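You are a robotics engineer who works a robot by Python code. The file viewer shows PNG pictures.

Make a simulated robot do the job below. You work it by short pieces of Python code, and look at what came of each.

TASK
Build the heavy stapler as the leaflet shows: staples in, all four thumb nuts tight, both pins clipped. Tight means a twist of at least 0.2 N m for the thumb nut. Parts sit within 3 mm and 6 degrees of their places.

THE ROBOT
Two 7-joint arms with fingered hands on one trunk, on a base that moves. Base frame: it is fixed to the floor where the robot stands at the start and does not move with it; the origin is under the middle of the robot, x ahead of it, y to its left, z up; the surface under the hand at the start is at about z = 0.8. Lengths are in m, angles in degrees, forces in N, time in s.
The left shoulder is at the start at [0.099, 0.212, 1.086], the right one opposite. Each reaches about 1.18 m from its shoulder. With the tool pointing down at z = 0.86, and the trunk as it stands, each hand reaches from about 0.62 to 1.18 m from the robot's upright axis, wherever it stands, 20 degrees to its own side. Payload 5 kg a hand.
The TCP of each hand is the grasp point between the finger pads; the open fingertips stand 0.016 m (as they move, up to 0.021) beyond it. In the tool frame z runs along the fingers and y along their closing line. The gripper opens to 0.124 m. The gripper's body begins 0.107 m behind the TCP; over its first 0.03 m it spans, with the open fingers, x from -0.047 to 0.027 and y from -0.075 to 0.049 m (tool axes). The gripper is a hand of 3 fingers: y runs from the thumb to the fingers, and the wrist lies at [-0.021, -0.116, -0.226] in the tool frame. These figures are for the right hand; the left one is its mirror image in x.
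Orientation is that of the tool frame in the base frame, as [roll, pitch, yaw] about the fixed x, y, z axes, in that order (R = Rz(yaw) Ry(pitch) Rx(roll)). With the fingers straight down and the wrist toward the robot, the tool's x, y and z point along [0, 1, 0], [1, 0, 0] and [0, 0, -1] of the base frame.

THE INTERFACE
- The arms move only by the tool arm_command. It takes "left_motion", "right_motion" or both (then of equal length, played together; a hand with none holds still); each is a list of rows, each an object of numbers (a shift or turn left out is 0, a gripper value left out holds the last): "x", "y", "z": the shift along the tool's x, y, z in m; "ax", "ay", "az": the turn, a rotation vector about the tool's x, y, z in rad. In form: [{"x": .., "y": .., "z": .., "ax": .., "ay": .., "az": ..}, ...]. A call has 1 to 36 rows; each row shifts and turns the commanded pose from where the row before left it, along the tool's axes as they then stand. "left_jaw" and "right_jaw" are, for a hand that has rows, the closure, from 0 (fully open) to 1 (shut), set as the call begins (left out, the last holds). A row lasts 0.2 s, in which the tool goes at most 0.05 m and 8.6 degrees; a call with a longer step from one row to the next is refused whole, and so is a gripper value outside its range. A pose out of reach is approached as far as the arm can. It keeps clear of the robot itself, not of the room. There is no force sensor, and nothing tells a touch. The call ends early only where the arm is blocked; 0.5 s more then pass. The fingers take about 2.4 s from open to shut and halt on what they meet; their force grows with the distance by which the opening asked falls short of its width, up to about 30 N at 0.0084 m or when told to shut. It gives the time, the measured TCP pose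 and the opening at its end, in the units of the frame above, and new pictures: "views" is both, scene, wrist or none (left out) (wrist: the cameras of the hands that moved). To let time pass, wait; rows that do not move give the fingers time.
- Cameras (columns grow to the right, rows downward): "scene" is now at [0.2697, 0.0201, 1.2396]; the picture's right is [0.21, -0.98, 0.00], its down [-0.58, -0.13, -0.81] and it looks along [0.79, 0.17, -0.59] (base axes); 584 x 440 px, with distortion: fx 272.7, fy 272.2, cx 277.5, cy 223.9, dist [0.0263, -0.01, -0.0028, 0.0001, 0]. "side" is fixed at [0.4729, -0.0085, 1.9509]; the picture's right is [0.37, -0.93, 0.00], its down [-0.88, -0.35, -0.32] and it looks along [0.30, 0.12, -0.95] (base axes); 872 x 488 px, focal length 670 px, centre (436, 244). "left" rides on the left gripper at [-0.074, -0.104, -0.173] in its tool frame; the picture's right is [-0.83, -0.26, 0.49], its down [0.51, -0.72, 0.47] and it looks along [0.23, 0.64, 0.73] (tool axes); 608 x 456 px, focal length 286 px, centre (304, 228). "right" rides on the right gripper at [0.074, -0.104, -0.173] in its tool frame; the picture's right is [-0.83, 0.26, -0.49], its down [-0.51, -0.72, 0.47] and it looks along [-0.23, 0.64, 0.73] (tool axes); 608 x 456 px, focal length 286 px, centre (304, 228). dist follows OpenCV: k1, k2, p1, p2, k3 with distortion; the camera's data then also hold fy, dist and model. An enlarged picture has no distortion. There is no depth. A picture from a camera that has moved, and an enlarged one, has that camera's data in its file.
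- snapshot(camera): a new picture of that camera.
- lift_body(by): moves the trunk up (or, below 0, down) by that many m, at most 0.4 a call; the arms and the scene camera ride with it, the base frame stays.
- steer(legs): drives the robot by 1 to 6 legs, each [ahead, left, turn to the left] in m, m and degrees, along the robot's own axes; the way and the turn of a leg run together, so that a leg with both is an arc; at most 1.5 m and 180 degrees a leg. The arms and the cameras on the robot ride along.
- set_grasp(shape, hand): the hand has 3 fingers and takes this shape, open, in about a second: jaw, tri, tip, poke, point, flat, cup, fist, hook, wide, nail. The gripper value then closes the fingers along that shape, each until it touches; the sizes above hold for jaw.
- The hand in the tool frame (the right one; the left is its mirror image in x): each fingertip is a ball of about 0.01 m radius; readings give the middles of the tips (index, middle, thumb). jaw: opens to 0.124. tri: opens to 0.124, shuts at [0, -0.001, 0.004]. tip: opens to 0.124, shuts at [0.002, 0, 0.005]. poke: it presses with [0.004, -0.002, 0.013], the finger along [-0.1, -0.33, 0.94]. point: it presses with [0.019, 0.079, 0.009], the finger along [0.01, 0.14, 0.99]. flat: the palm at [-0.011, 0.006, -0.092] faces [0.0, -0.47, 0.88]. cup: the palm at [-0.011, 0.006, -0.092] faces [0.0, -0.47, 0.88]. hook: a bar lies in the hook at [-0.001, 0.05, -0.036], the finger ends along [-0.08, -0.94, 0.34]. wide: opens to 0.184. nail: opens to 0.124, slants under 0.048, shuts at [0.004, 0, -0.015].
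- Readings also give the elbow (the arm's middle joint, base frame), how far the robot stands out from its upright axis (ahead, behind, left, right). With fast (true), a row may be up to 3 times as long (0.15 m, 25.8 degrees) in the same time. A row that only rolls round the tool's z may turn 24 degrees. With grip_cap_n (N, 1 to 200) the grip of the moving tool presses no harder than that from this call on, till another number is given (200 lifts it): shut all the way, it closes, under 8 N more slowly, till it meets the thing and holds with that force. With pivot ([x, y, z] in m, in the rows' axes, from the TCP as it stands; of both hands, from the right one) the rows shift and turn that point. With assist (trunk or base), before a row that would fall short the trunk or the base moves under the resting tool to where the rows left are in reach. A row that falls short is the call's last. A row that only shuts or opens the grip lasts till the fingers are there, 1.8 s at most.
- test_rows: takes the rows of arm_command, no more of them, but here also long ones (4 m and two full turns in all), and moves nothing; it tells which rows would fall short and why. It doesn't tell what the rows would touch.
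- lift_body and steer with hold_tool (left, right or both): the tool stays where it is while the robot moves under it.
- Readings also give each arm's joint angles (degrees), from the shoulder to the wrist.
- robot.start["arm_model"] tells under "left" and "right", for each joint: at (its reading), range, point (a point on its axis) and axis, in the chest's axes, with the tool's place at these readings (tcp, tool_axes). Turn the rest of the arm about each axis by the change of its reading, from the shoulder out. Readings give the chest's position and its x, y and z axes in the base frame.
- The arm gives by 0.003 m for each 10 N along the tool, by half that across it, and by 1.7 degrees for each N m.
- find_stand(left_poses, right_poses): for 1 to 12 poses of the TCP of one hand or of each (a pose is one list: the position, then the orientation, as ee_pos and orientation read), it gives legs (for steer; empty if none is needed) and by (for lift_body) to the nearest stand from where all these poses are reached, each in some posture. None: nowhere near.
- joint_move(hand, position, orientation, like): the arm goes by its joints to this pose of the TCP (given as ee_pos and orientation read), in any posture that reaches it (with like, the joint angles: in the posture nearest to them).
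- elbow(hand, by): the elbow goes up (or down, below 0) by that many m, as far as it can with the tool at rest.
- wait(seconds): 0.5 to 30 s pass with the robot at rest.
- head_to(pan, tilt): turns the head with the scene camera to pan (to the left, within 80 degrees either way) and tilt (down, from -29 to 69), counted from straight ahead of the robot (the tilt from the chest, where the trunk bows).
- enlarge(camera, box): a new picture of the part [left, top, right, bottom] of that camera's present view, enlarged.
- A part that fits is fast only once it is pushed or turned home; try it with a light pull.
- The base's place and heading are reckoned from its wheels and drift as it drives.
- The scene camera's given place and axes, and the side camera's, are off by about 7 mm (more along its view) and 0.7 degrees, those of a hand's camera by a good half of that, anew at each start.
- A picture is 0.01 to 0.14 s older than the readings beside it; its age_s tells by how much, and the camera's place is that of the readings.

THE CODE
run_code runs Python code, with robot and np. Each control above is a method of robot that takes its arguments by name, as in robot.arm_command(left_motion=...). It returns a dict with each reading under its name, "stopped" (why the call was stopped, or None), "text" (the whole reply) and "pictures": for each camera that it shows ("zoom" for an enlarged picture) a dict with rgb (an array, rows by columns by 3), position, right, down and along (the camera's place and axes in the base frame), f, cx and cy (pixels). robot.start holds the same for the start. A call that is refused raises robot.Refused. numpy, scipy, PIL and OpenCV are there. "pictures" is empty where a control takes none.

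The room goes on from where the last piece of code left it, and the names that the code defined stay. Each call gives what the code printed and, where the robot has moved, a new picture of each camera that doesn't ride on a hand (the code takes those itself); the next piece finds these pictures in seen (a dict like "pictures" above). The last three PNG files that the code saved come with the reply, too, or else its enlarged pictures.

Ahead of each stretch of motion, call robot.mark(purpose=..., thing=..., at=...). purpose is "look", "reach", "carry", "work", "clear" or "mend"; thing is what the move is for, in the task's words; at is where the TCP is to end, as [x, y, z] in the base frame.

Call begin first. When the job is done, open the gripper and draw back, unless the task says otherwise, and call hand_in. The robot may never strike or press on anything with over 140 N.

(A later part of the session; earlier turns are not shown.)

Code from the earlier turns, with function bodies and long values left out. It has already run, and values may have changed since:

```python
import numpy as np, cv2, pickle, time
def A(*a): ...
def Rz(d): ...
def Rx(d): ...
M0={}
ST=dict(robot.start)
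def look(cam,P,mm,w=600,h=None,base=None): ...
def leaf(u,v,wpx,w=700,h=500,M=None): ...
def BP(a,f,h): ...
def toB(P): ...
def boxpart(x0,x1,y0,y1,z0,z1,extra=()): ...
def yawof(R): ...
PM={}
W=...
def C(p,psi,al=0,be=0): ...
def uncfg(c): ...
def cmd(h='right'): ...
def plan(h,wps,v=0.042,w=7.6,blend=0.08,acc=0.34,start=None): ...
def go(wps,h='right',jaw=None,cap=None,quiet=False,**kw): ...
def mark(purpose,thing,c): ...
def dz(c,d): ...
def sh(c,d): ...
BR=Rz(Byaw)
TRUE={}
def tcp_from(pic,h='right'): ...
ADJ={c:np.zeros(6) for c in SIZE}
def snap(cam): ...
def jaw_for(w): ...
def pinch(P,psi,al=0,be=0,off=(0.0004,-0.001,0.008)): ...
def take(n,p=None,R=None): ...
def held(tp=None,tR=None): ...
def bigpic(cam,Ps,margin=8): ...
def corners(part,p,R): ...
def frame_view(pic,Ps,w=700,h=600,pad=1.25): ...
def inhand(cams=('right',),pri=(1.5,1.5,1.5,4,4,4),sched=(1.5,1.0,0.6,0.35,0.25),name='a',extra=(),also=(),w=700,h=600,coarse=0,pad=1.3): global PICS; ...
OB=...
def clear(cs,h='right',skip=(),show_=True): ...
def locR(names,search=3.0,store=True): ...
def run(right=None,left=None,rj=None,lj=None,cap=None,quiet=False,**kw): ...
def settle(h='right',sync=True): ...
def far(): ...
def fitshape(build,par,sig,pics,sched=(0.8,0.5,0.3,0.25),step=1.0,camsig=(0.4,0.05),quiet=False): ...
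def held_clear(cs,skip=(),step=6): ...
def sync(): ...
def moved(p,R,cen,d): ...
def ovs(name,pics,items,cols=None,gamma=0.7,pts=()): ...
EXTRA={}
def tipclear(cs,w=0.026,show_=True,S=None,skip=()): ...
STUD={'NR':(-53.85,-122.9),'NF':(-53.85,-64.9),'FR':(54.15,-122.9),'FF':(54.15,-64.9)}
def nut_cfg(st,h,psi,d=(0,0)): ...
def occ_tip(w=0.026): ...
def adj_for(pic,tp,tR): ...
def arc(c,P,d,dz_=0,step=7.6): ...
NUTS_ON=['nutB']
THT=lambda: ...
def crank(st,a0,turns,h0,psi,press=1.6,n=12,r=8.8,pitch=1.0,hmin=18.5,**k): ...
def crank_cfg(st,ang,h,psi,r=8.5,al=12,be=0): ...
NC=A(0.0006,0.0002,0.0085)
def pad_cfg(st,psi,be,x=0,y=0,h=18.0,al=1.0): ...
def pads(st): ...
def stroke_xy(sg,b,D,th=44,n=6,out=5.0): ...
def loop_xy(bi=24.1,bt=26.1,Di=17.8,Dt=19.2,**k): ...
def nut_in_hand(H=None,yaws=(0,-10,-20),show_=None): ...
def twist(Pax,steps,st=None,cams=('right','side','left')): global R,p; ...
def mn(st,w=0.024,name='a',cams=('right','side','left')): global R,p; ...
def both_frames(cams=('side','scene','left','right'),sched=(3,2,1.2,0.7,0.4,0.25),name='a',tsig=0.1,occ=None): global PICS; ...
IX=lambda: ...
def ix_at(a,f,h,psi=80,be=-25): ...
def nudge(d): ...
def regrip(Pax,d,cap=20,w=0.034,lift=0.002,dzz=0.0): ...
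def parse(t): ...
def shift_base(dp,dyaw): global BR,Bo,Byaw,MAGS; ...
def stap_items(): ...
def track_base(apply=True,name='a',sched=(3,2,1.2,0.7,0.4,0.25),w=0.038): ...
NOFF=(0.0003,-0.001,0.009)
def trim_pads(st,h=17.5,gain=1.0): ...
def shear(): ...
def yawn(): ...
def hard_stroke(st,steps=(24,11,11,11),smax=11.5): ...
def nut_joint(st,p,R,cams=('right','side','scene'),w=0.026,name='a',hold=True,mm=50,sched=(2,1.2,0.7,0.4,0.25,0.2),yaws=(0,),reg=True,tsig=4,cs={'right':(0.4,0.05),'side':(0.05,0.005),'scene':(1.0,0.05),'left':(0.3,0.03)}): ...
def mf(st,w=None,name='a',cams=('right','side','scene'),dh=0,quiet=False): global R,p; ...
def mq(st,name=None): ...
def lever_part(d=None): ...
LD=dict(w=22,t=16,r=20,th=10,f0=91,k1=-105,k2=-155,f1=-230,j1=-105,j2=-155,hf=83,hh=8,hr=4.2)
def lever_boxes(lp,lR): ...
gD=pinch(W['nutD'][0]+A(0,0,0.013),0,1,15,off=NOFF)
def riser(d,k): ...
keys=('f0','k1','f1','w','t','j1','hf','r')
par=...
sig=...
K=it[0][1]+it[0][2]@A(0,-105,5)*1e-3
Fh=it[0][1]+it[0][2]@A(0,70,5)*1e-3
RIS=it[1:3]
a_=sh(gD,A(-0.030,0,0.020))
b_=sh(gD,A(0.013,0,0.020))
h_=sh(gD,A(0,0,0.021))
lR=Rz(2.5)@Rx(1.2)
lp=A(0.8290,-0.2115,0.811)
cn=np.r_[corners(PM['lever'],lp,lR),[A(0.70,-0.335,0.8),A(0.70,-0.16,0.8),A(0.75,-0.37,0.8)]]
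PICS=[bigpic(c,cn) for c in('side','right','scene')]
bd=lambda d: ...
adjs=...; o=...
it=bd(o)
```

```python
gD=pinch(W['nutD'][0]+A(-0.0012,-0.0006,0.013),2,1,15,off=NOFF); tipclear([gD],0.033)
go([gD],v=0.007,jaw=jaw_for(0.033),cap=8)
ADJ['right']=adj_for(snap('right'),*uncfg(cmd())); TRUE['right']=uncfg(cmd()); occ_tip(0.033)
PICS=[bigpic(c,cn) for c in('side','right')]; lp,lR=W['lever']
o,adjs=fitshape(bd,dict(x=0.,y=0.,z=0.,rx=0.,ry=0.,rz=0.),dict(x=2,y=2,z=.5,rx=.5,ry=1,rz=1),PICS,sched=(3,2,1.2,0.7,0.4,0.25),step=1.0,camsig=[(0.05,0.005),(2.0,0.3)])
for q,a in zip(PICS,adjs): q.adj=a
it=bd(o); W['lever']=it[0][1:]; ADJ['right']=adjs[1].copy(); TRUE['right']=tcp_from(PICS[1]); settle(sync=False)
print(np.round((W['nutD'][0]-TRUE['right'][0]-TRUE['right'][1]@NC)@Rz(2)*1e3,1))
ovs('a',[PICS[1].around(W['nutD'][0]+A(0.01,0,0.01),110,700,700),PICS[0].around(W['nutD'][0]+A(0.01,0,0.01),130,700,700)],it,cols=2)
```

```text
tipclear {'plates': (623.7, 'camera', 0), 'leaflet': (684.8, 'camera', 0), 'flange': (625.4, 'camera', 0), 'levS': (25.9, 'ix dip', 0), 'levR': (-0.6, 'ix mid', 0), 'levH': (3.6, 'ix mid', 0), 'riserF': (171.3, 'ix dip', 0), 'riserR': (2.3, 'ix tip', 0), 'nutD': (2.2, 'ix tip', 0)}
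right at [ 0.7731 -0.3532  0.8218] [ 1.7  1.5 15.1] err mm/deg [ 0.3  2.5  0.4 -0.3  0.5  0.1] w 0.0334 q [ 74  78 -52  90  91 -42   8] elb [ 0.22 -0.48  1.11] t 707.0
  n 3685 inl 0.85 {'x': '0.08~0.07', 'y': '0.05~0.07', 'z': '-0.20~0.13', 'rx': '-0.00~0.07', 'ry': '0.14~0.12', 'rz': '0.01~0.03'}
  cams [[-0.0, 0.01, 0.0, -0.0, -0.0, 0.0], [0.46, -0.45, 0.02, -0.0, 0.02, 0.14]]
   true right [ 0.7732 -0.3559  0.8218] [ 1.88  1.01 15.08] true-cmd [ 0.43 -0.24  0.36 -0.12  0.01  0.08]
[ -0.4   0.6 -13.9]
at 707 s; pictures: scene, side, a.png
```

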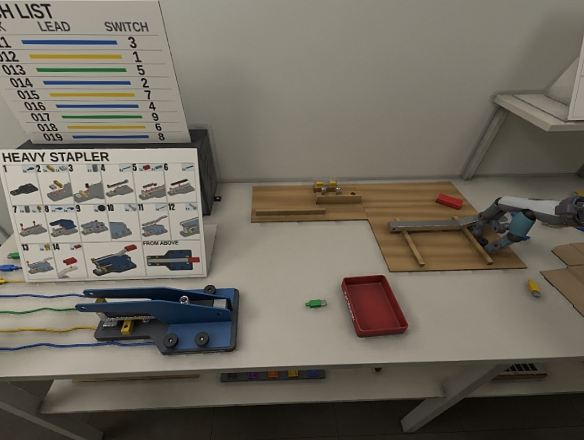

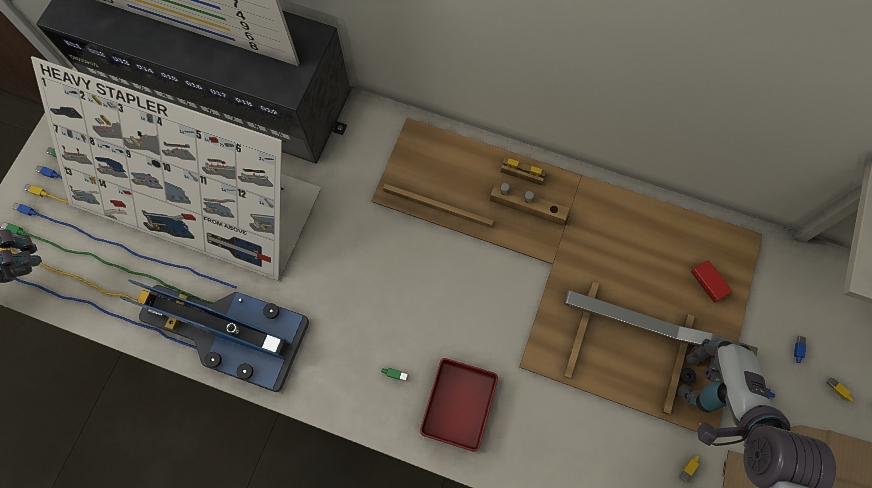

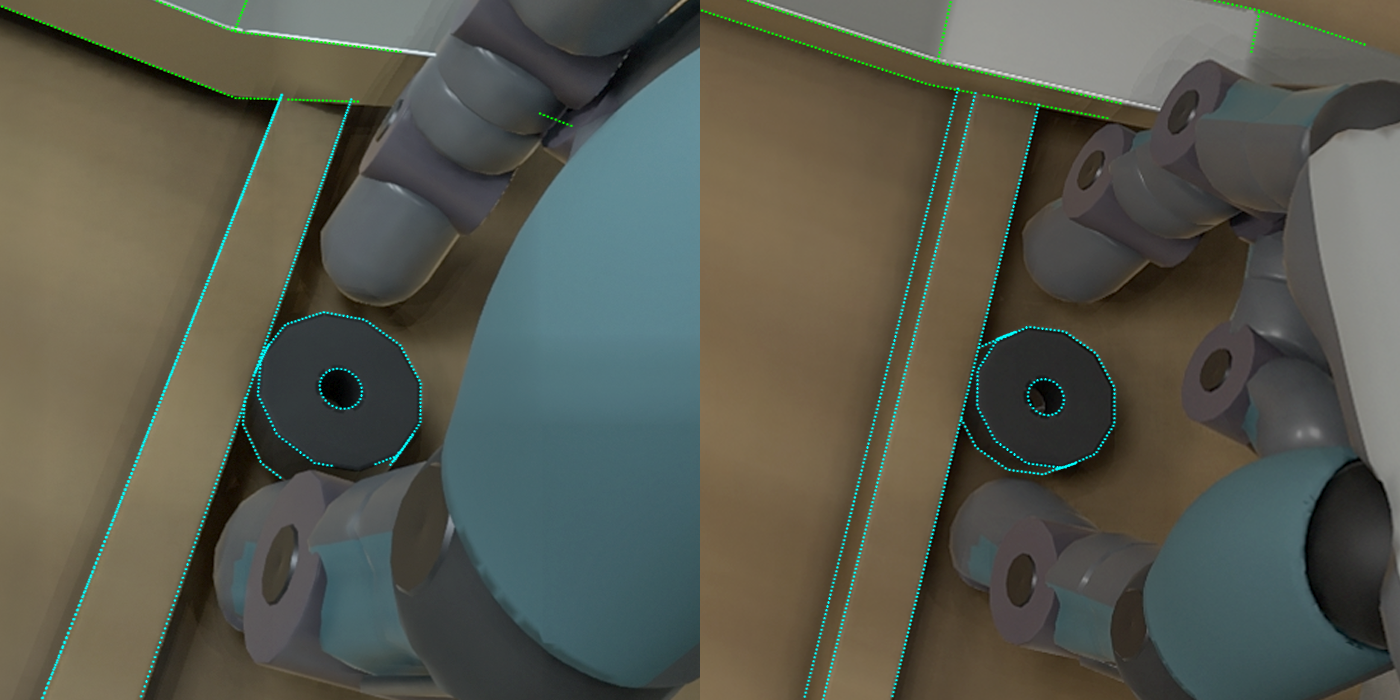

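```python
c=dz(cmd(),-0.0003)
run(right=[c]*3,rj=1.0,cap=8); print(np.round(np.array(ST['right_fingertips'])*1e3,1).tolist())
CUR='nutD'; TRUE['right']=tcp_from(snap('right')); take('nutD')
tgt=nut_cfg('FF',24,108); mark('carry','thumb nut',tgt)
c=cmd(); go([sh(c,A(-0.002,-0.002,0.015)),sh(c,A(-0.012,0.0,0.06))],v=[0.012,0.035])
ADJ['right']=np.zeros(6); TRUE['right']=tcp_from(snap('right'))
inhand(pri=(2,2,2,5,5,6),sched=(2.5,2,1.2,0.7,0.4,0.25))
STUD['FF']=(54.1,-65.2)
far(); tgt=nut_cfg('FF',24,108); print(np.round(tgt,4))
EXTRA.pop('nutD'); EXTRA['nutA']=(W['nutA'][0]+A(0,0,0.007),BR,A(0.013,0.013,0.007))
cs=plan('right',[C(A(0.73,-0.25,0.93),12,1,15),C(A(0.63,0.26,0.925),97,0.5,15),dz(tgt,0.035),tgt],v=[0.042,0.042,0.03,0.02],blend=[0.08,0.08,0.03])
print(len(cs)); clear(cs,skip=('lever',)); tipclear(cs); held_clear(cs,skip=('lever',))
```

```text
right at [ 0.7727 -0.3534  0.8235] [ 1.7  1.5 15.1] err mm/deg [-0.1  2.3  2.4 -0.3  0.5  0.1] w 0.0220 q [ 74  78 -52  90  91 -41   8] elb [ 0.22 -0.47  1.11] t 708.5
[[2.1, 18.8, 5.1], [-12.7, -4.0, -64.0], [-0.2, -21.5, 2.7]]
right at [ 0.761  -0.3528  0.8814] [ 1.7  1.6 15.1] err mm/deg [ 0.3  2.9  0.3 -0.3  0.6  0.1] w 0.0220 q [ 75  81 -49  94  92 -46  10] elb [ 0.2  -0.48  1.13] t 709.9
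  fit d(mm,deg) [0.49 1.96 1.   0.54 0.13 0.25] n 107 inl 0.83 sd [0.69 0.14 1.1  1.35 1.76 2.25]
   in tool [-2.81  0.85 22.01] in base [ 174.26 -821.75   50.56    0.6     0.     -2.8 ]
[  0.6141   0.4003   0.8568 108.       1.5877  14.4231]
24
   clear {'leaflet': (0.045, 'hand0', 23), 'tray': (0.064, 'elbow', 23), 'magazine': (0.029, 'hand6', 23), 'frameFseat': (0.019, 'hand6', 23), 'riserR': (0.052, 'tip', 0), 'frameNseat': (0.047, 'hand6', 23)} q [ 93  12 -68  91  96 -81 -33] ikerr 0.0
   tipclear {'plates': (16.5, 'ix dip', 23), 'leaflet': (44.7, 'wrist', 23), 'flange': (23.4, 'th tip', 23), 'levS': (64.0, 'ix tip', 0), 'levR': (46.9, 'ix dip', 0), 'levH': (47.4, 'ix dip', 0), 'riserF': (99.8, 'th tip', 6), 'riserR': (54.0, 'th tip', 0), 'nutA': (19.6, 'th tip', 23)}
   held clear {'leaflet': (0.06, 23), 'table': (0.045, 23), 'tray': (0.075, 10), 'magazine': (0.029, 22), 'frameFseat': (0.025, 23), 'riserR': (0.056, 0), 'frameNseat': (0.052, 21)}
at 710 s; pictures: scene, side, a.png
```

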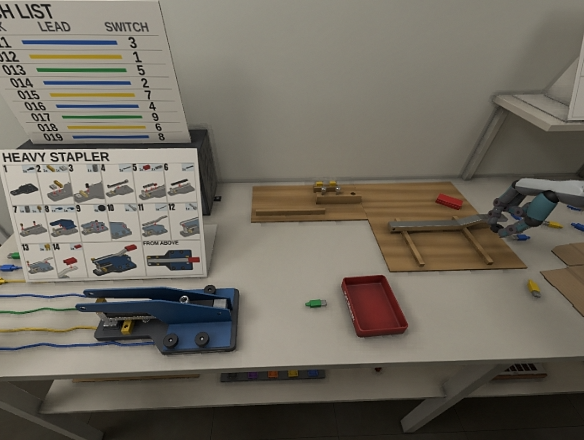

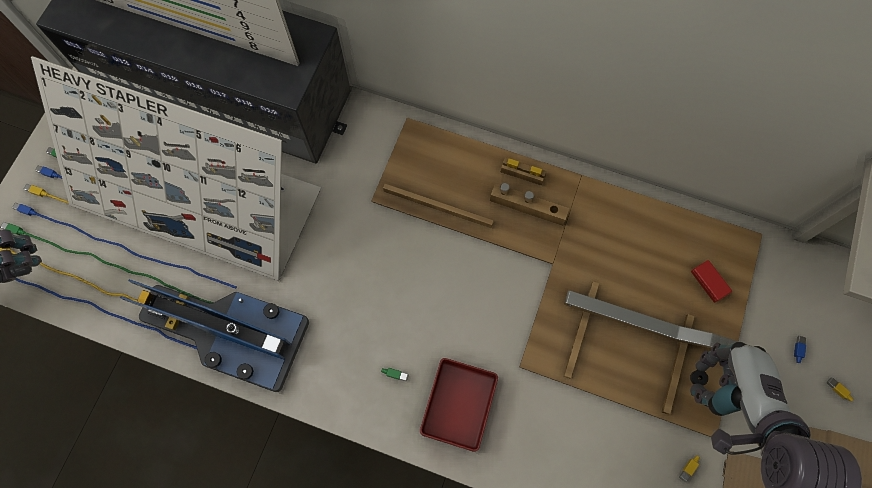

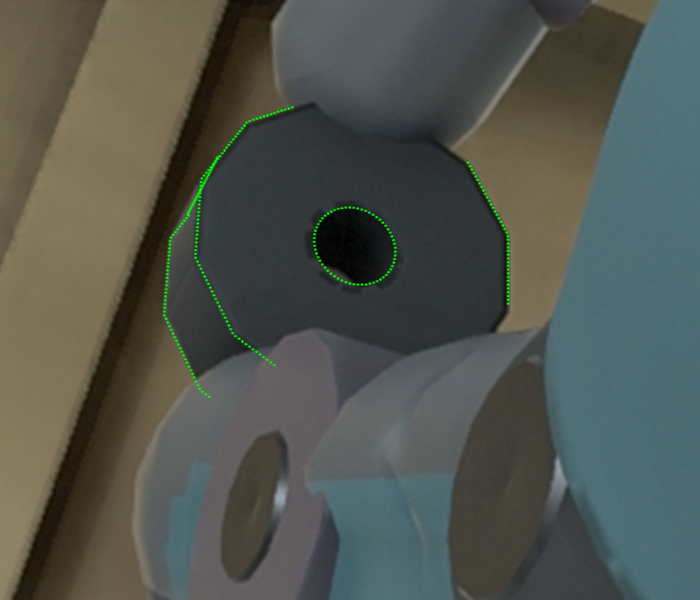

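```python
o=track_base(apply=False,name=None)
run(right=cs)
p,R=nut_joint('FF',*held(*uncfg(cmd())),sched=(3,2,1.2,0.7,0.4,0.25,0.2))
```

```text
n 3286 inl 0.65 {'x': '0.20~0.03', 'y': '0.08~0.04', 'r': '-0.02~0.01'}
  cams [[0.0, 0.0, 0.0, 0.0, -0.0, 0.0]]
   score (np.float32(1390.4607), np.int64(2079))
right at [0.6145 0.4033 0.853 ] [107.8   1.3  14.6] err mm/deg [ 0.3  3.  -3.7 -0.2 -0.3  0.2] w 0.0220 q [ 94  12 -69  90  96 -80 -32] elb [ 0.54 -0.08  0.98] t 715.1
   reg  right 927/1822 side 706/2062 scene 674/1913
   nut-stud [ 1.06  2.77 21.93] tilt [0.3 1.3] yaw 12.9 centre in tool [-0.2  0.6 11.6] score 527 ['right', 'side', 'scene']
   true right [0.615  0.4039 0.854 ] [107.89   1.52  14.5 ] true-cmd [ 0.82  3.54 -2.77 -0.11 -0.06  0.08]
at 715 s; pictures: scene, side, a.png
```

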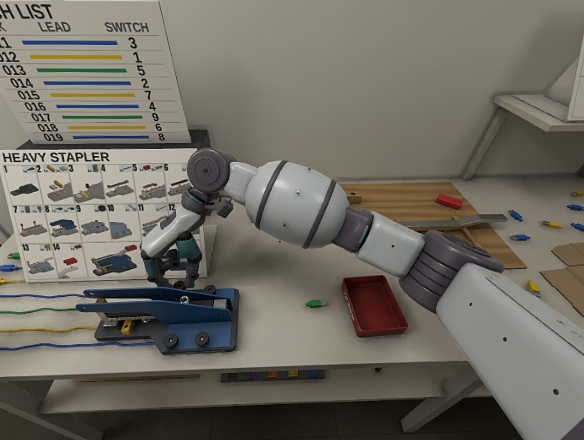

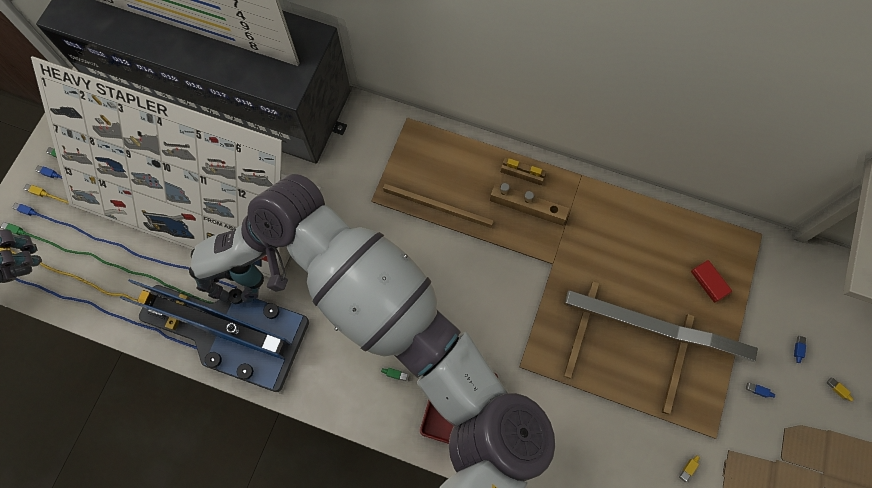

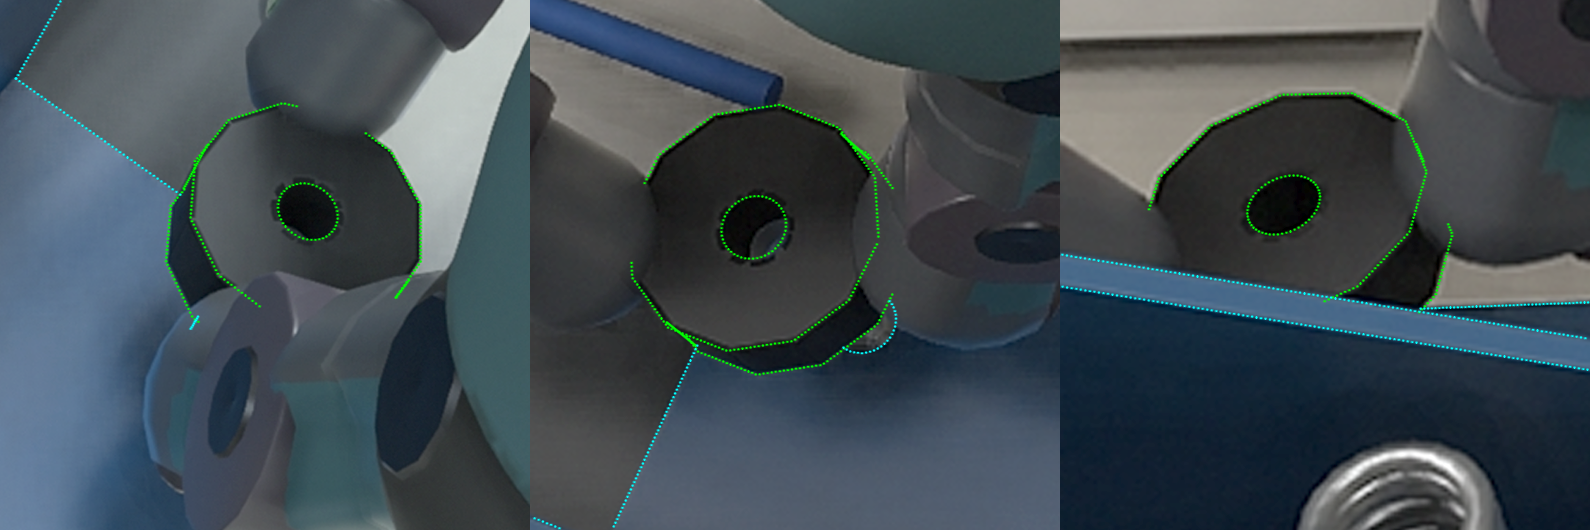

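```python
sync(); t=nut_cfg('FF',16.8,108); print(np.round(t,4)); run(right=[(cmd()+t)/2,t,t])
p,R=nut_joint('FF',*held(*uncfg(cmd())))
```

```text
[  0.6139   0.4006   0.8489 108.       2.68    13.8683]
right at [0.6123 0.3999 0.8487] [107.8   2.2  14.2] err mm/deg [-1.6 -0.7 -0.1 -0.2 -0.5  0.3] w 0.0220 q [ 93  13 -69  91  96 -79 -33] elb [ 0.54 -0.09  0.97] t 716.0
   reg  right 876/1788 side 691/2060 scene 670/1910
   nut-stud [-0.07  0.02 16.51] tilt [0.5 0.5] yaw 12.8 centre in tool [-0.4  1.  12. ] score 485 ['right', 'side', 'scene']
   true right [0.614  0.4003 0.849 ] [107.9    2.44  14.1 ] true-cmd [ 0.05 -0.25  0.14 -0.1  -0.24  0.23]
at 716 s; pictures: scene, side, a.png
```

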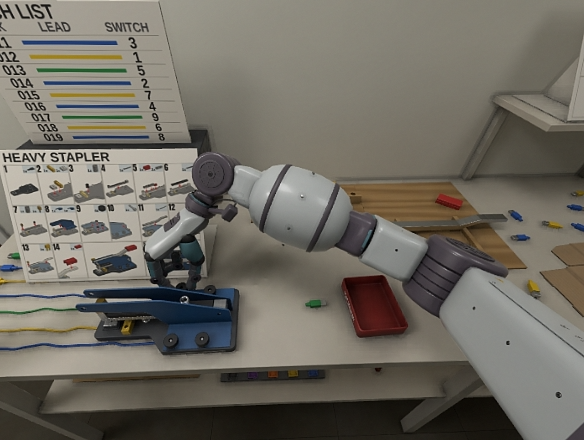

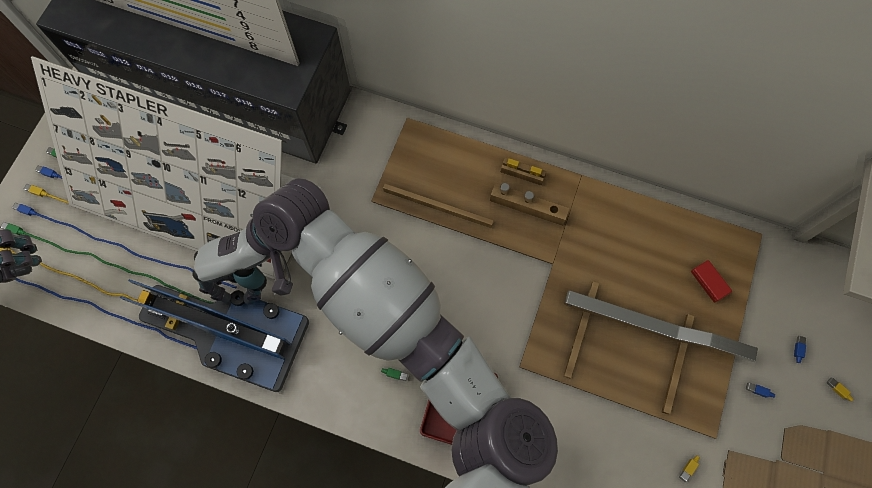

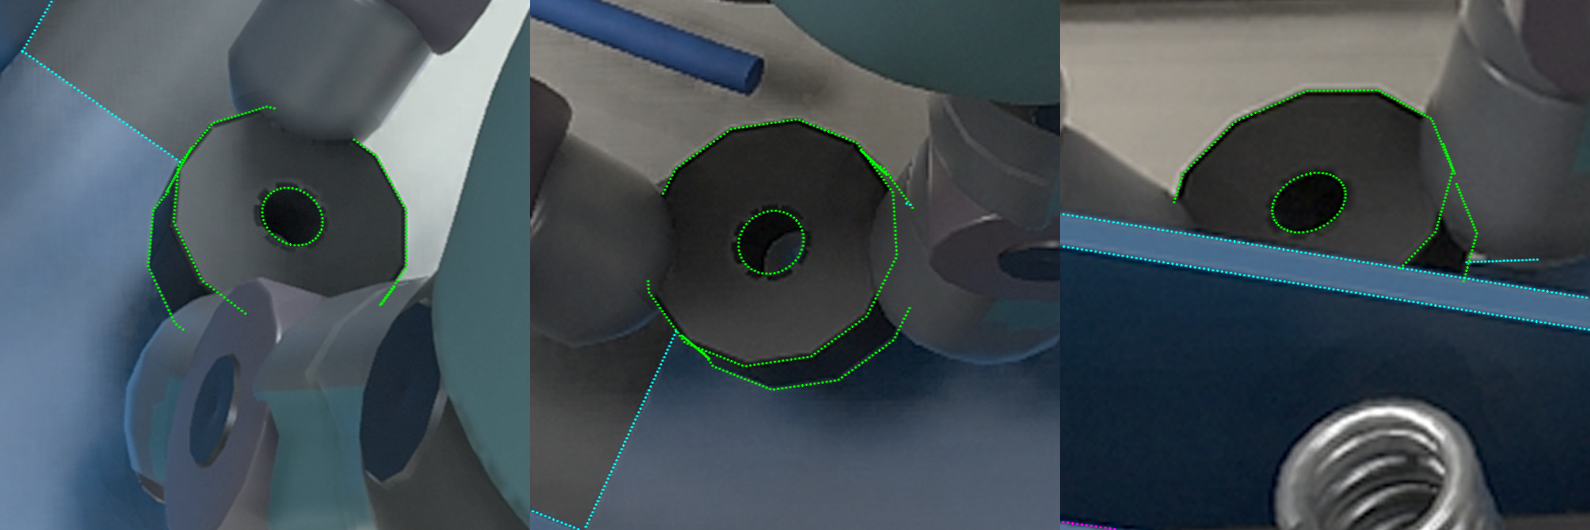

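```python
c=cmd(); t=dz(c,-0.0098)
run(right=[c+(t-c)*s for s in (0.2,0.45,0.7,0.9,1,1)])
p,R=nut_joint('FF',*held(*uncfg(cmd())),tsig=1.5,name='b')
Pax=BP(*STUD['FF'],5)+(cmd()[:3]-TRUE['right'][0])
cs=arc(cmd(),Pax,-44,-0.0005); tipclear(cs,0.024); b=clear(cs)
if toB(p)[2]<8.6:
    mark('work','thumb nut',cs[-1]); run(right=cs); NUTS_ON.append('nutD'); mf('FF')
```

```text
right at [0.6142 0.3993 0.8399] [107.8   2.2  14.2] err mm/deg [ 0.3 -1.3  0.8 -0.2 -0.5  0.3] w 0.0220 q [ 92  13 -69  91  96 -79 -34] elb [ 0.53 -0.09  0.97] t 717.3
   reg  right 880/1776 side 691/2060 scene 668/1899
   nut-stud [-0.27 -0.07  7.21] tilt [0.7 1.5] yaw 12.3 centre in tool [-0.3  1.2 12.3] score 347 ['right', 'side']
   true right [0.614  0.4003 0.8399] [107.89   2.4   14.11] true-cmd [ 0.07 -0.31  0.83 -0.11 -0.28  0.24]
   tipclear {'plates': (13.0, 'th ip', 6), 'leaflet': (39.8, 'mi pip', 6), 'flange': (4.8, 'th tip', 6), 'levS': (404.3, 'wrist', 3), 'levR': (575.9, 'wrist', 4), 'levH': (617.6, 'wrist', 4), 'riserF': (420.0, 'wrist', 5), 'riserR': (573.4, 'wrist', 5), 'nutA': (10.7, 'th ip', 3)}
   clear {'leaflet': (0.043, 'hand1', 0), 'table': (0.066, 'hand7', 6), 'tray': (0.056, 'elbow', 0), 'magazine': (0.017, 'hand7', 6), 'frameFseat': (0.009, 'hand5', 6), 'frameNseat': (0.035, 'hand5', 6)} q [ 88  22 -70 110  65 -63  19] ikerr 0.0
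right at [0.6122 0.3983 0.8395] [63.9  2.6 13.8] err mm/deg [-0.5 -0.4  0.9 -0.1 -0.  -0.1] w 0.0195 q [ 88  22 -70 110  65 -64  19] elb [ 0.5  -0.16  0.95] t 719.1
   psi 64.0 lag 0.14 | nut [-0.02  0.02  7.19] yaw 1.4 sc 209 | pads [-0.4 -0.8 20.8] t-c [ 0.1 -0.3  1.1] w 19.5 shear 1.8 | reg  right 367/1703 side 507/1799 scene 648/1891
at 719 s; pictures: scene, side, b.png, a.png
```

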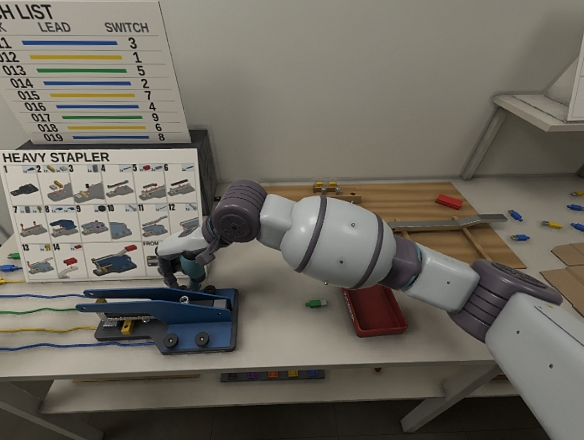

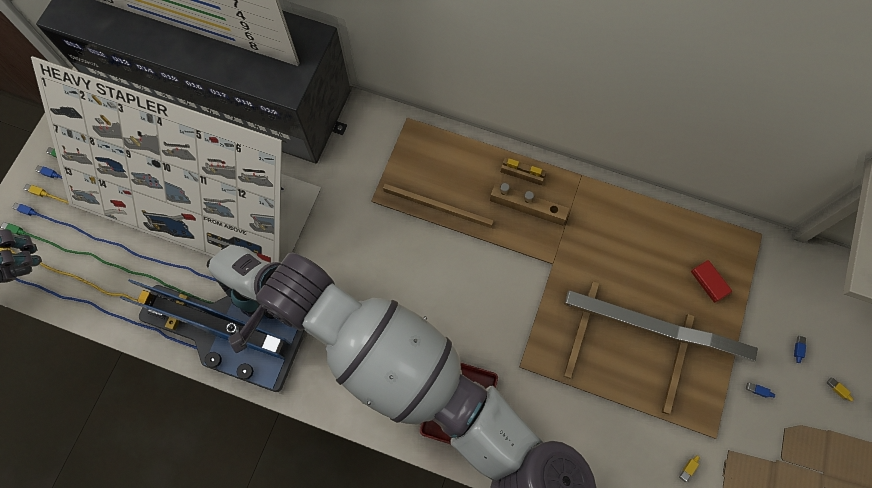

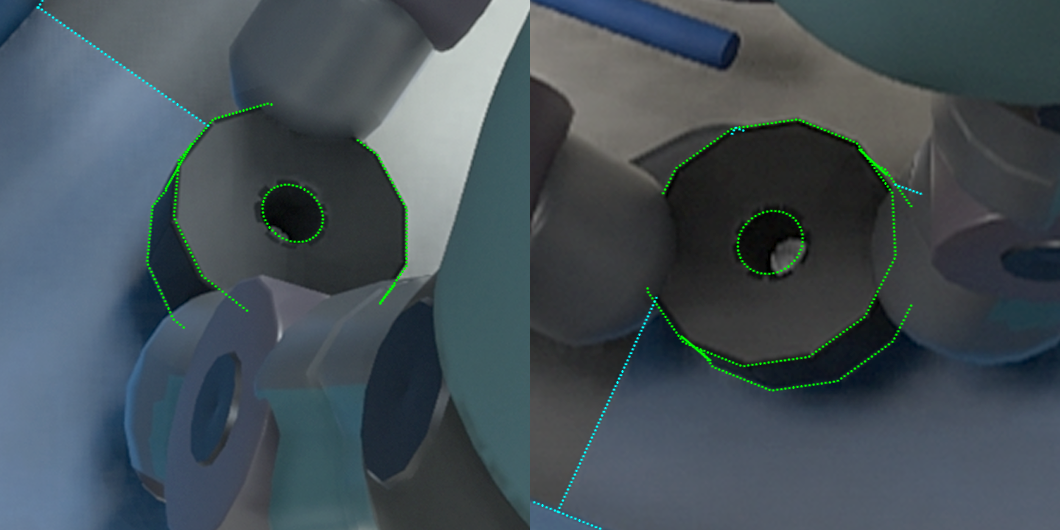

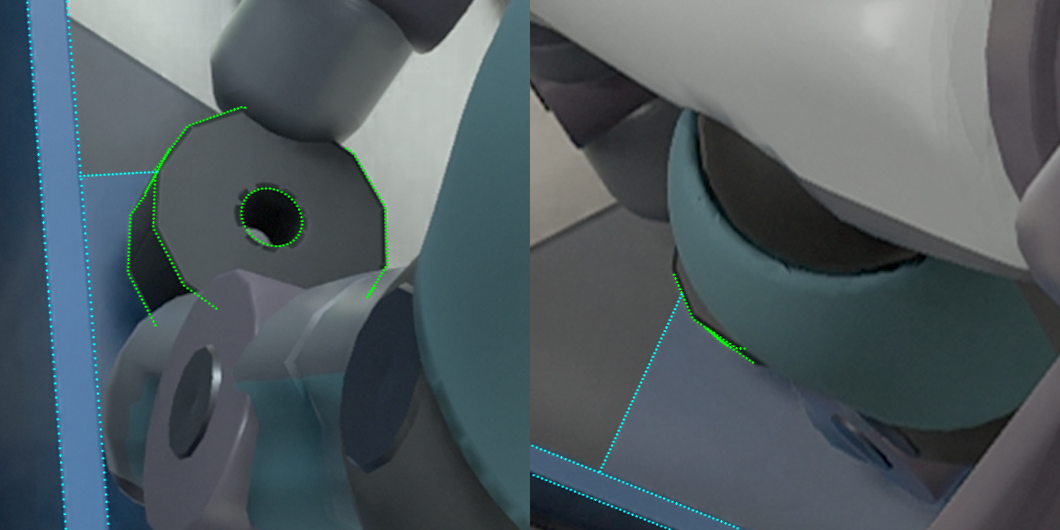

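```python
BE=17; L=loop_xy(bi=24,bt=25,Di=17,Dt=18.2,th=49,n=6,out=5.8)
c=cmd(); c1=pad_cfg('FF',92,BE,0,0,h=18.8)
cs=[c]*2+plan('right',[c1],v=0.02)+[pad_cfg('FF',92,BE,x,y,h=18.6) for x,y in [(10,0),(19,0)]]+[pad_cfg('FF',92,BE,x,y+0.3,h=max(17.2,18.3-0.014*k)) for k,(x,y) in enumerate(L*5)]
b=tipclear(cs,0.029); clear(cs[:30],skip=('lever',))
if b['plates'][0]>4 and b['leaflet'][0]>15:
    run(right=cs,rj=jaw_for(0.029),cap=6)
    mf('FF',w=0.029,dh=-2.0)
```

```text
tipclear {'plates': (7.7, 'ix dip', 28), 'leaflet': (30.5, 'mi pip', 90), 'flange': (2.9, 'th tip', 100), 'levS': (396.6, 'wrist', 89), 'levR': (573.0, 'wrist', 89), 'levH': (615.7, 'wrist', 89), 'riserF': (420.0, 'wrist', 3), 'riserR': (573.3, 'wrist', 2), 'nutA': (-2.4, 'th tip', 53)}
   clear {'leaflet': (0.031, 'hand3', 18), 'table': (0.065, 'hand7', 29), 'tray': (0.06, 'elbow', 27), 'magazine': (0.012, 'tip', 10), 'frameFseat': (0.007, 'tip', 28), 'frameNseat': (0.034, 'tip', 10)} q [ 91  18 -70  99  90 -71 -15] ikerr 0.0
right at [0.5954 0.4009 0.8348] [91.9  0.7 17.1] err mm/deg [ 0.5  0.6 -1.2 -0.1 -0.3  0.1] w 0.0287 q [ 91  17 -70  98  89 -71 -14] elb [ 0.53 -0.12  0.96] t 741.6
   psi 92.0 lag -0.09 | nut [-0.02  0.01  5.59] yaw 27.1 sc 154 | pads [-19.1   1.7  16.8] t-c [ 0.   1.3 -0.4] w 28.7 shear 1.2 | reg  right 599/1681 side 632/1998 scene 650/1891
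at 742 s; pictures: scene, side, a.png
```

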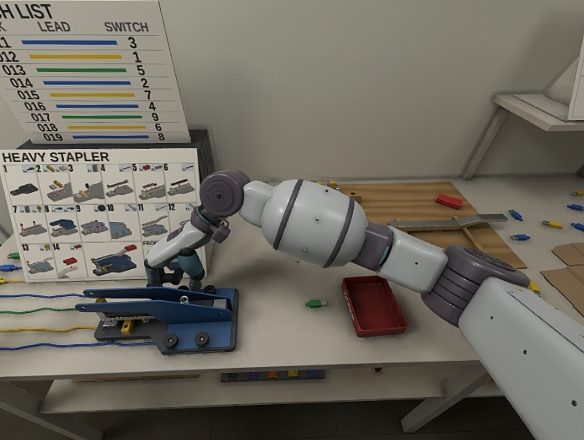

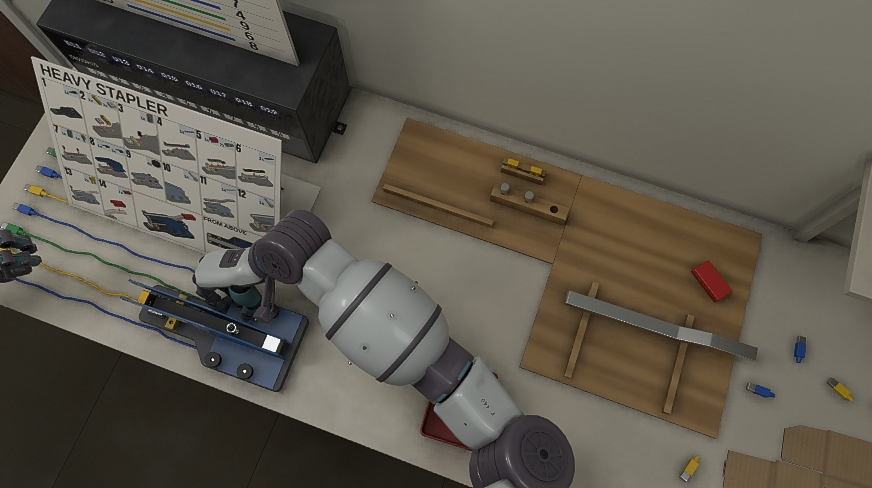

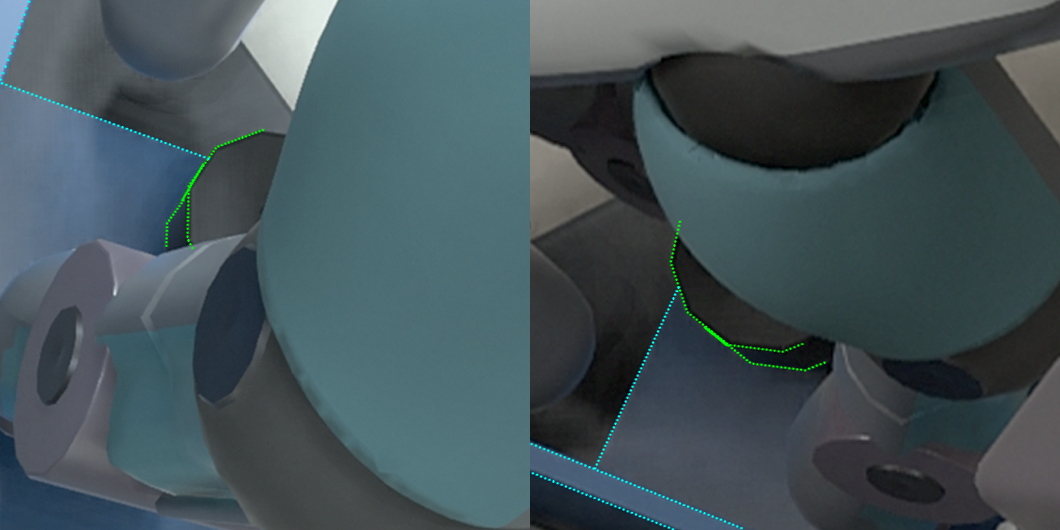

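```python
cs=[pad_cfg('FF',92,BE,x,y-0.7,h=17.6) for k,(x,y) in enumerate(L*5)]
run(right=cs,quiet=True)
c1=pad_cfg('FF',109,BE,0,-0.8,h=18.0)
run(right=plan('right',[c1],v=0.012),rj=jaw_for(0.034),cap=6)
mf('FF',w=0.034,dh=-1.8)
```

```text
right at [0.6136 0.4016 0.8364] [109.2   1.   16.8] err mm/deg [-0.7  0.9 -0.3  0.2  0.  -0.2] w 0.0358 q [ 94  12 -70  88  98 -81 -35] elb [ 0.54 -0.08  0.98] t 763.3
   psi 109.0 lag 0.32 | nut [-0.03 -0.    3.51] yaw 12.7 sc 478 | pads [ 0.6  1.1 17.9] t-c [ 0.2  1.8 -0.1] w 35.8 shear 1.0 | reg  right 902/1795 side 604/2062 scene 623/1900
at 763 s; pictures: scene, side, a.png
```

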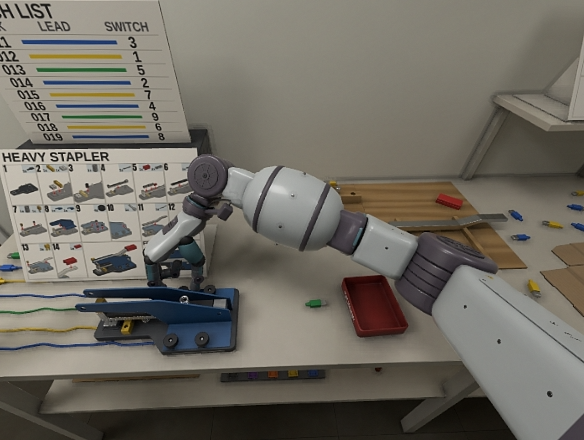

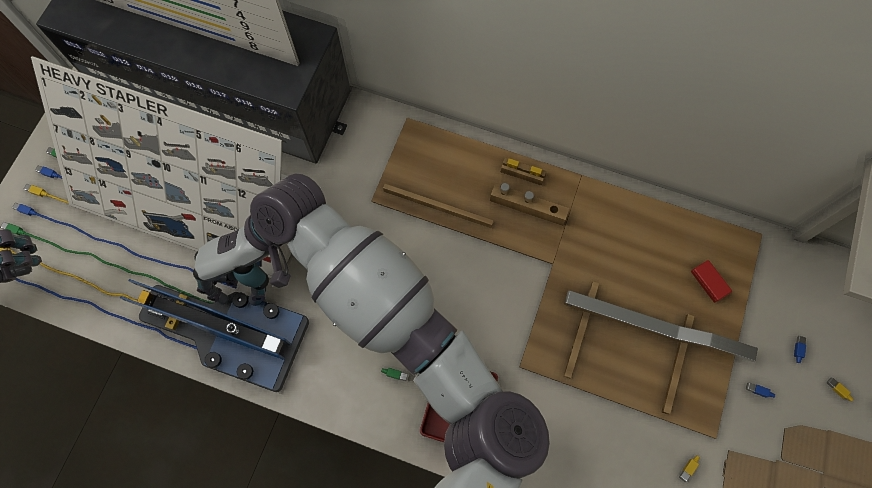

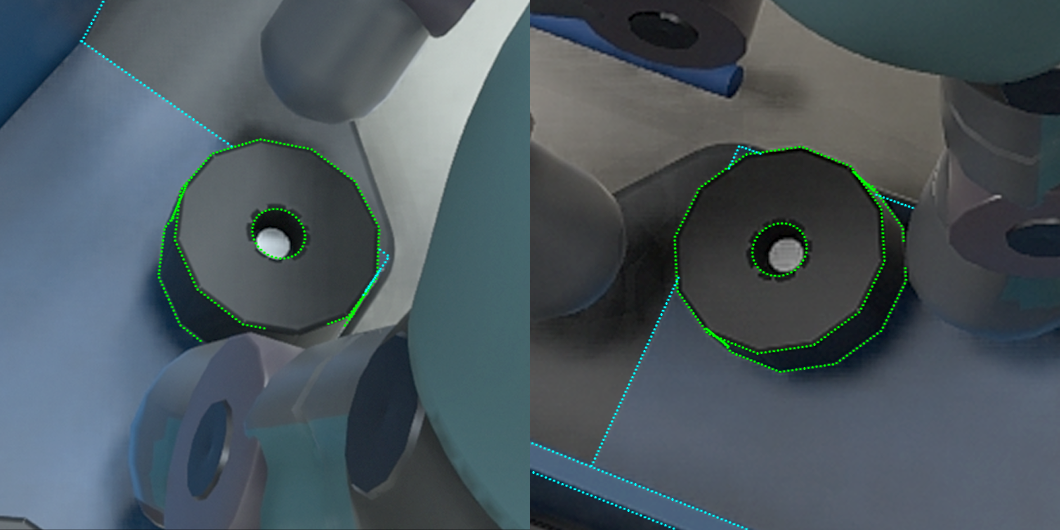

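```python
Pax=BP(*STUD['FF'],5)+(cmd()[:3]-TRUE['right'][0])*0.8
c=sh(cmd(),A(-0.0003,-0.0009,-0.0012))
run(right=[c]*3,rj=1.0,cap=22,quiet=True); mq('FF')
run(right=arc(cmd(),Pax,-50),quiet=True); mq('FF')
regrip(Pax,50,cap=24); mq('FF','b')
if toB(TRUE['right'][0]+TRUE['right'][1]@NC)[2]<19.5:
    run(right=arc(cmd(),Pax,-26),quiet=True); mq('FF')
    run(right=arc(cmd(),Pax,-24),quiet=True); mq('FF','a')
```

```text
psi 109.0 lag 0.22 | nut [-0.04 -0.    3.52] yaw 12.5 sc 372 | pads [ 0.6  0.1 17.3] t-c [0.6 1.8 0.5] w 22.2 shear 2.1 | reg  right 930/1789 side 640/2051 scene 631/1898
   psi 59.0 lag 0.29 | nut [-0.02  0.02  3.34] yaw 2.0 sc 247 | pads [-0.5 -0.2 16.5] t-c [-0.2  1.4 -0.4] w 20.5 shear 3.2 | reg  right 370/1709 side 446/1803 scene 612/1890
   psi 109.0 lag -0.03 | nut [-0.02  0.01  3.4 ] yaw 29.7 sc 374 | pads [ 1.  -0.3 16.6] t-c [ 1.   1.3 -0.2] w 18.0 shear 3.3 | reg  right 891/1789 side 637/2051 scene 627/1898
   psi 83.0 lag 0.33 | nut [-0.01  0.01  3.44] yaw 23.1 sc 295 | pads [-0.5 -1.3 16.5] t-c [-0.3  0.4 -0.3] w 17.5 shear 9.4 | reg  right 617/1833 side 614/2039 scene 615/1893
   psi 59.0 lag 0.81 | nut [-0.02  0.03  3.31] yaw 22.7 sc 242 | pads [ 0.3 -1.7 16.4] t-c [ 0.6  0.  -0.4] w 17.6 shear 6.5 | reg  right 367/1704 side 440/1803 scene 608/1890
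at 775 s; pictures: scene, side, b.png, a.png
```

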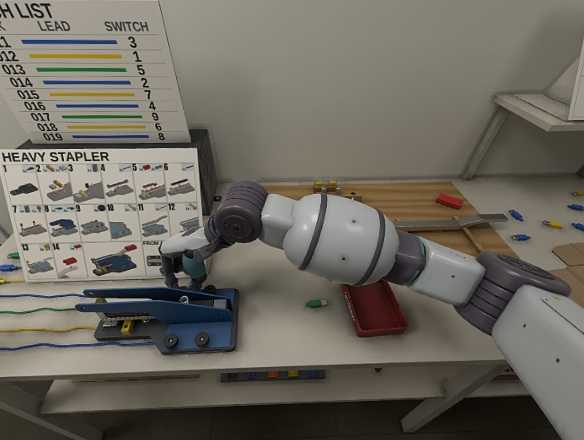

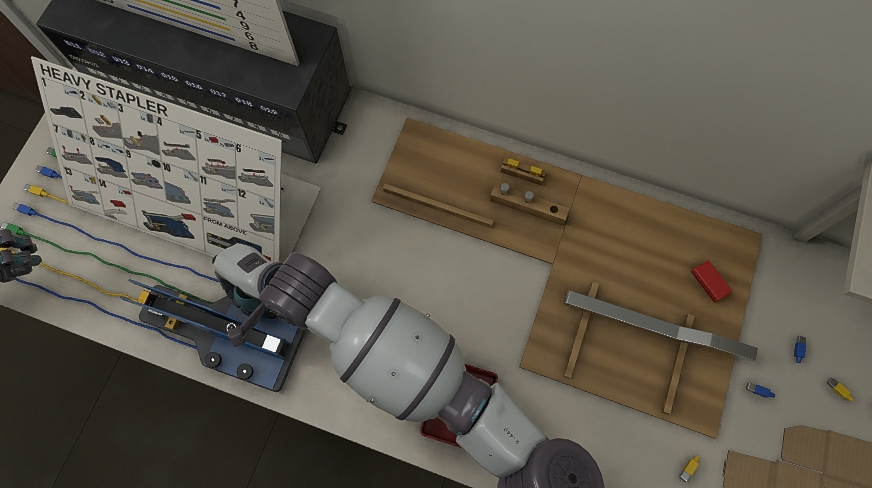

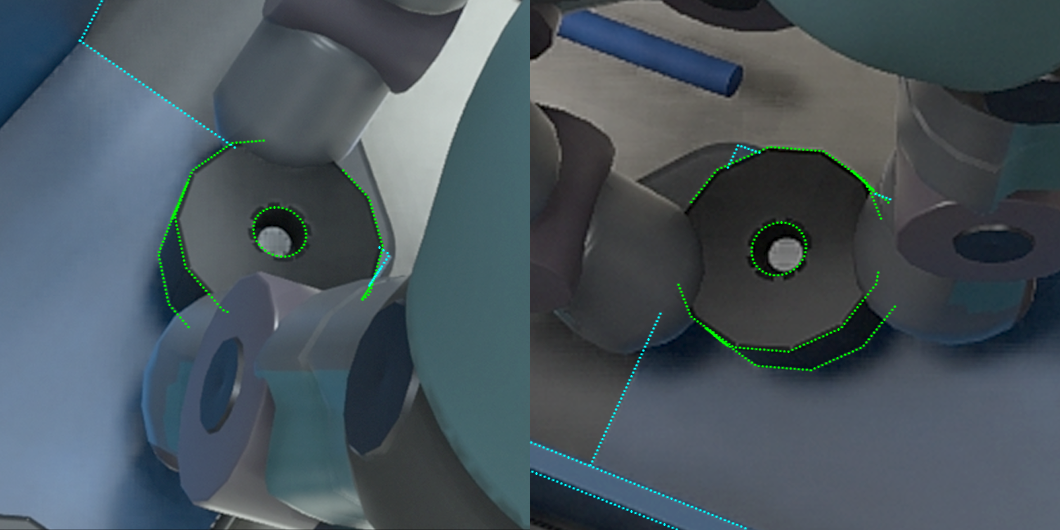

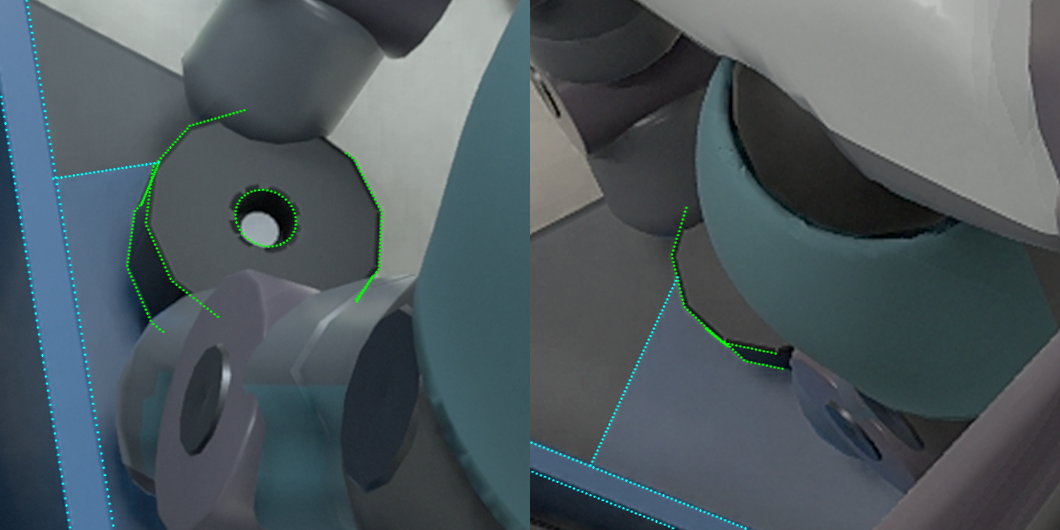

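```python
regrip(Pax,46,cap=26,dzz=0.0002); mq('FF')
hard_stroke('FF',steps=(22,12,12),smax=10.5)
```

```text
psi 105.0 lag -0.31 | nut [-0.03  0.01  3.3 ] yaw 24.3 sc 373 | pads [ 0.2 -1.3 16.6] t-c [ 0.3  0.3 -0.4] w 20.9 shear 4.9 | reg  right 866/1786 side 633/2050 scene 608/1898
   psi 83.0 lag 0.58 | nut [-0.02  0.01  3.39] yaw 16.8 sc 224 | pads [-4.8  0.8 15.8] t-c [-4.6  2.3 -1.2] w 20.2 shear -0.4 | reg  right 582/1691 side 604/2039 scene 602/1893
      hand 22 nut 7.4
   psi 71.0 lag 1.02 | nut [-0.02  0.    3.28] yaw 10.7 sc 156 | pads [-5.5  1.4 15.7] t-c [-5.4  2.8 -1.3] w 19.8 shear 0.9 | reg  right 446/1758 side 542/1944 scene 591/1892
      hand 12 nut 6.1
   psi 59.0 lag 1.19 | nut [-0.02  0.01  3.22] yaw 0.6 sc 95 | pads [-5.9  2.5 16. ] t-c [-5.7  4.  -1. ] w 19.7 shear 0.9 | reg  right 384/1698 side 432/1803 scene 592/1890
      hand 12 nut 10.1
at 783 s; pictures: scene, side, a.png
```

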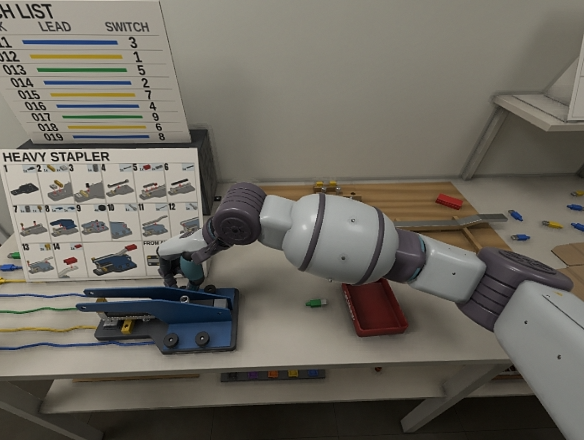

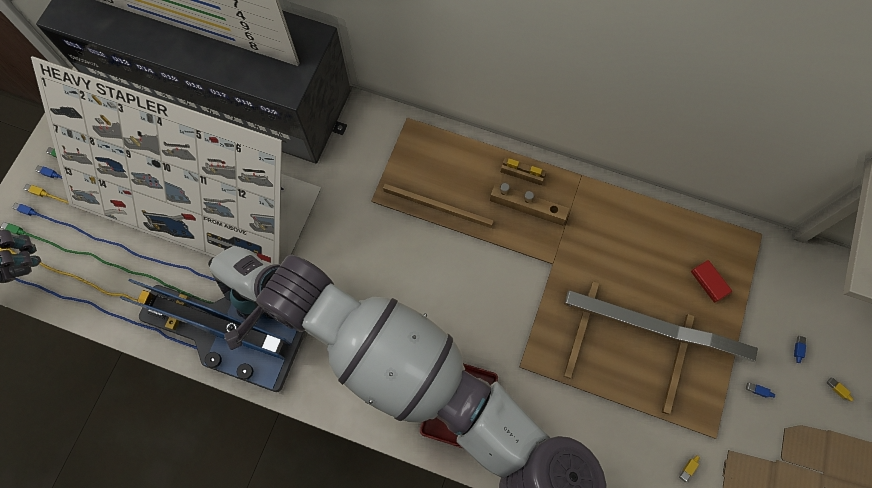

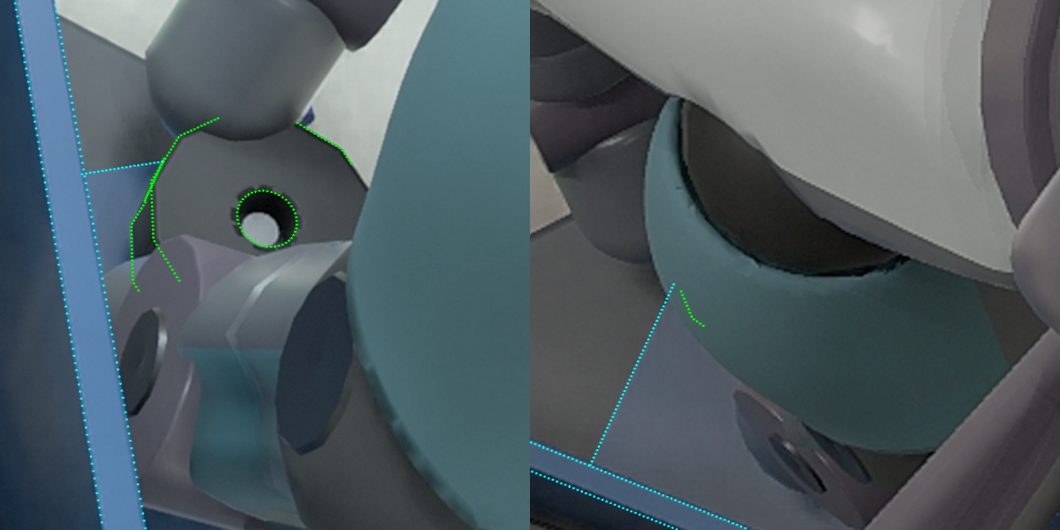

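```python
from PIL import Image
def tile(name,ims,cols):
    ims=[i if isinstance(i,np.ndarray) else i.rgb for i in ims]; h=max(i.shape[0] for i in ims); w=max(i.shape[1] for i in ims); rows=-(-len(ims)//cols)
    o=np.zeros((rows*h,cols*w,3),np.uint8)
    for k,i in enumerate(ims): o[k//cols*h:k//cols*h+i.shape[0],k%cols*w:k%cols*w+i.shape[1]]=i
    Image.fromarray(o).save(name+'.png')
x=leaf(800,570,230,530,600); print([a for a in dir(x) if not a.startswith('_')])
tile('a',[leaf(u,v,235,530,600) for u,v in((800,570),(1018,570),(1238,570),(145,850),(363,850))]+[leaf(800,850,420,530,600)],3)
ovs('b',[look('side',A(0.99,0.025,0.83),130,800)]+[M0[c].around(A(0.99,0.025,0.83),130,800,800) for c in('scene','left','right')],[],cols=2)
```

```text
['P0', 'R0', 'adj', 'around', 'atz', 'cam', 'crop', 'cx', 'cy', 'f', 'name', 'p0', 'plane', 'pose', 'proj', 'ray', 'rgb', 'src']
at 783 s; pictures: a.png, b.png
```

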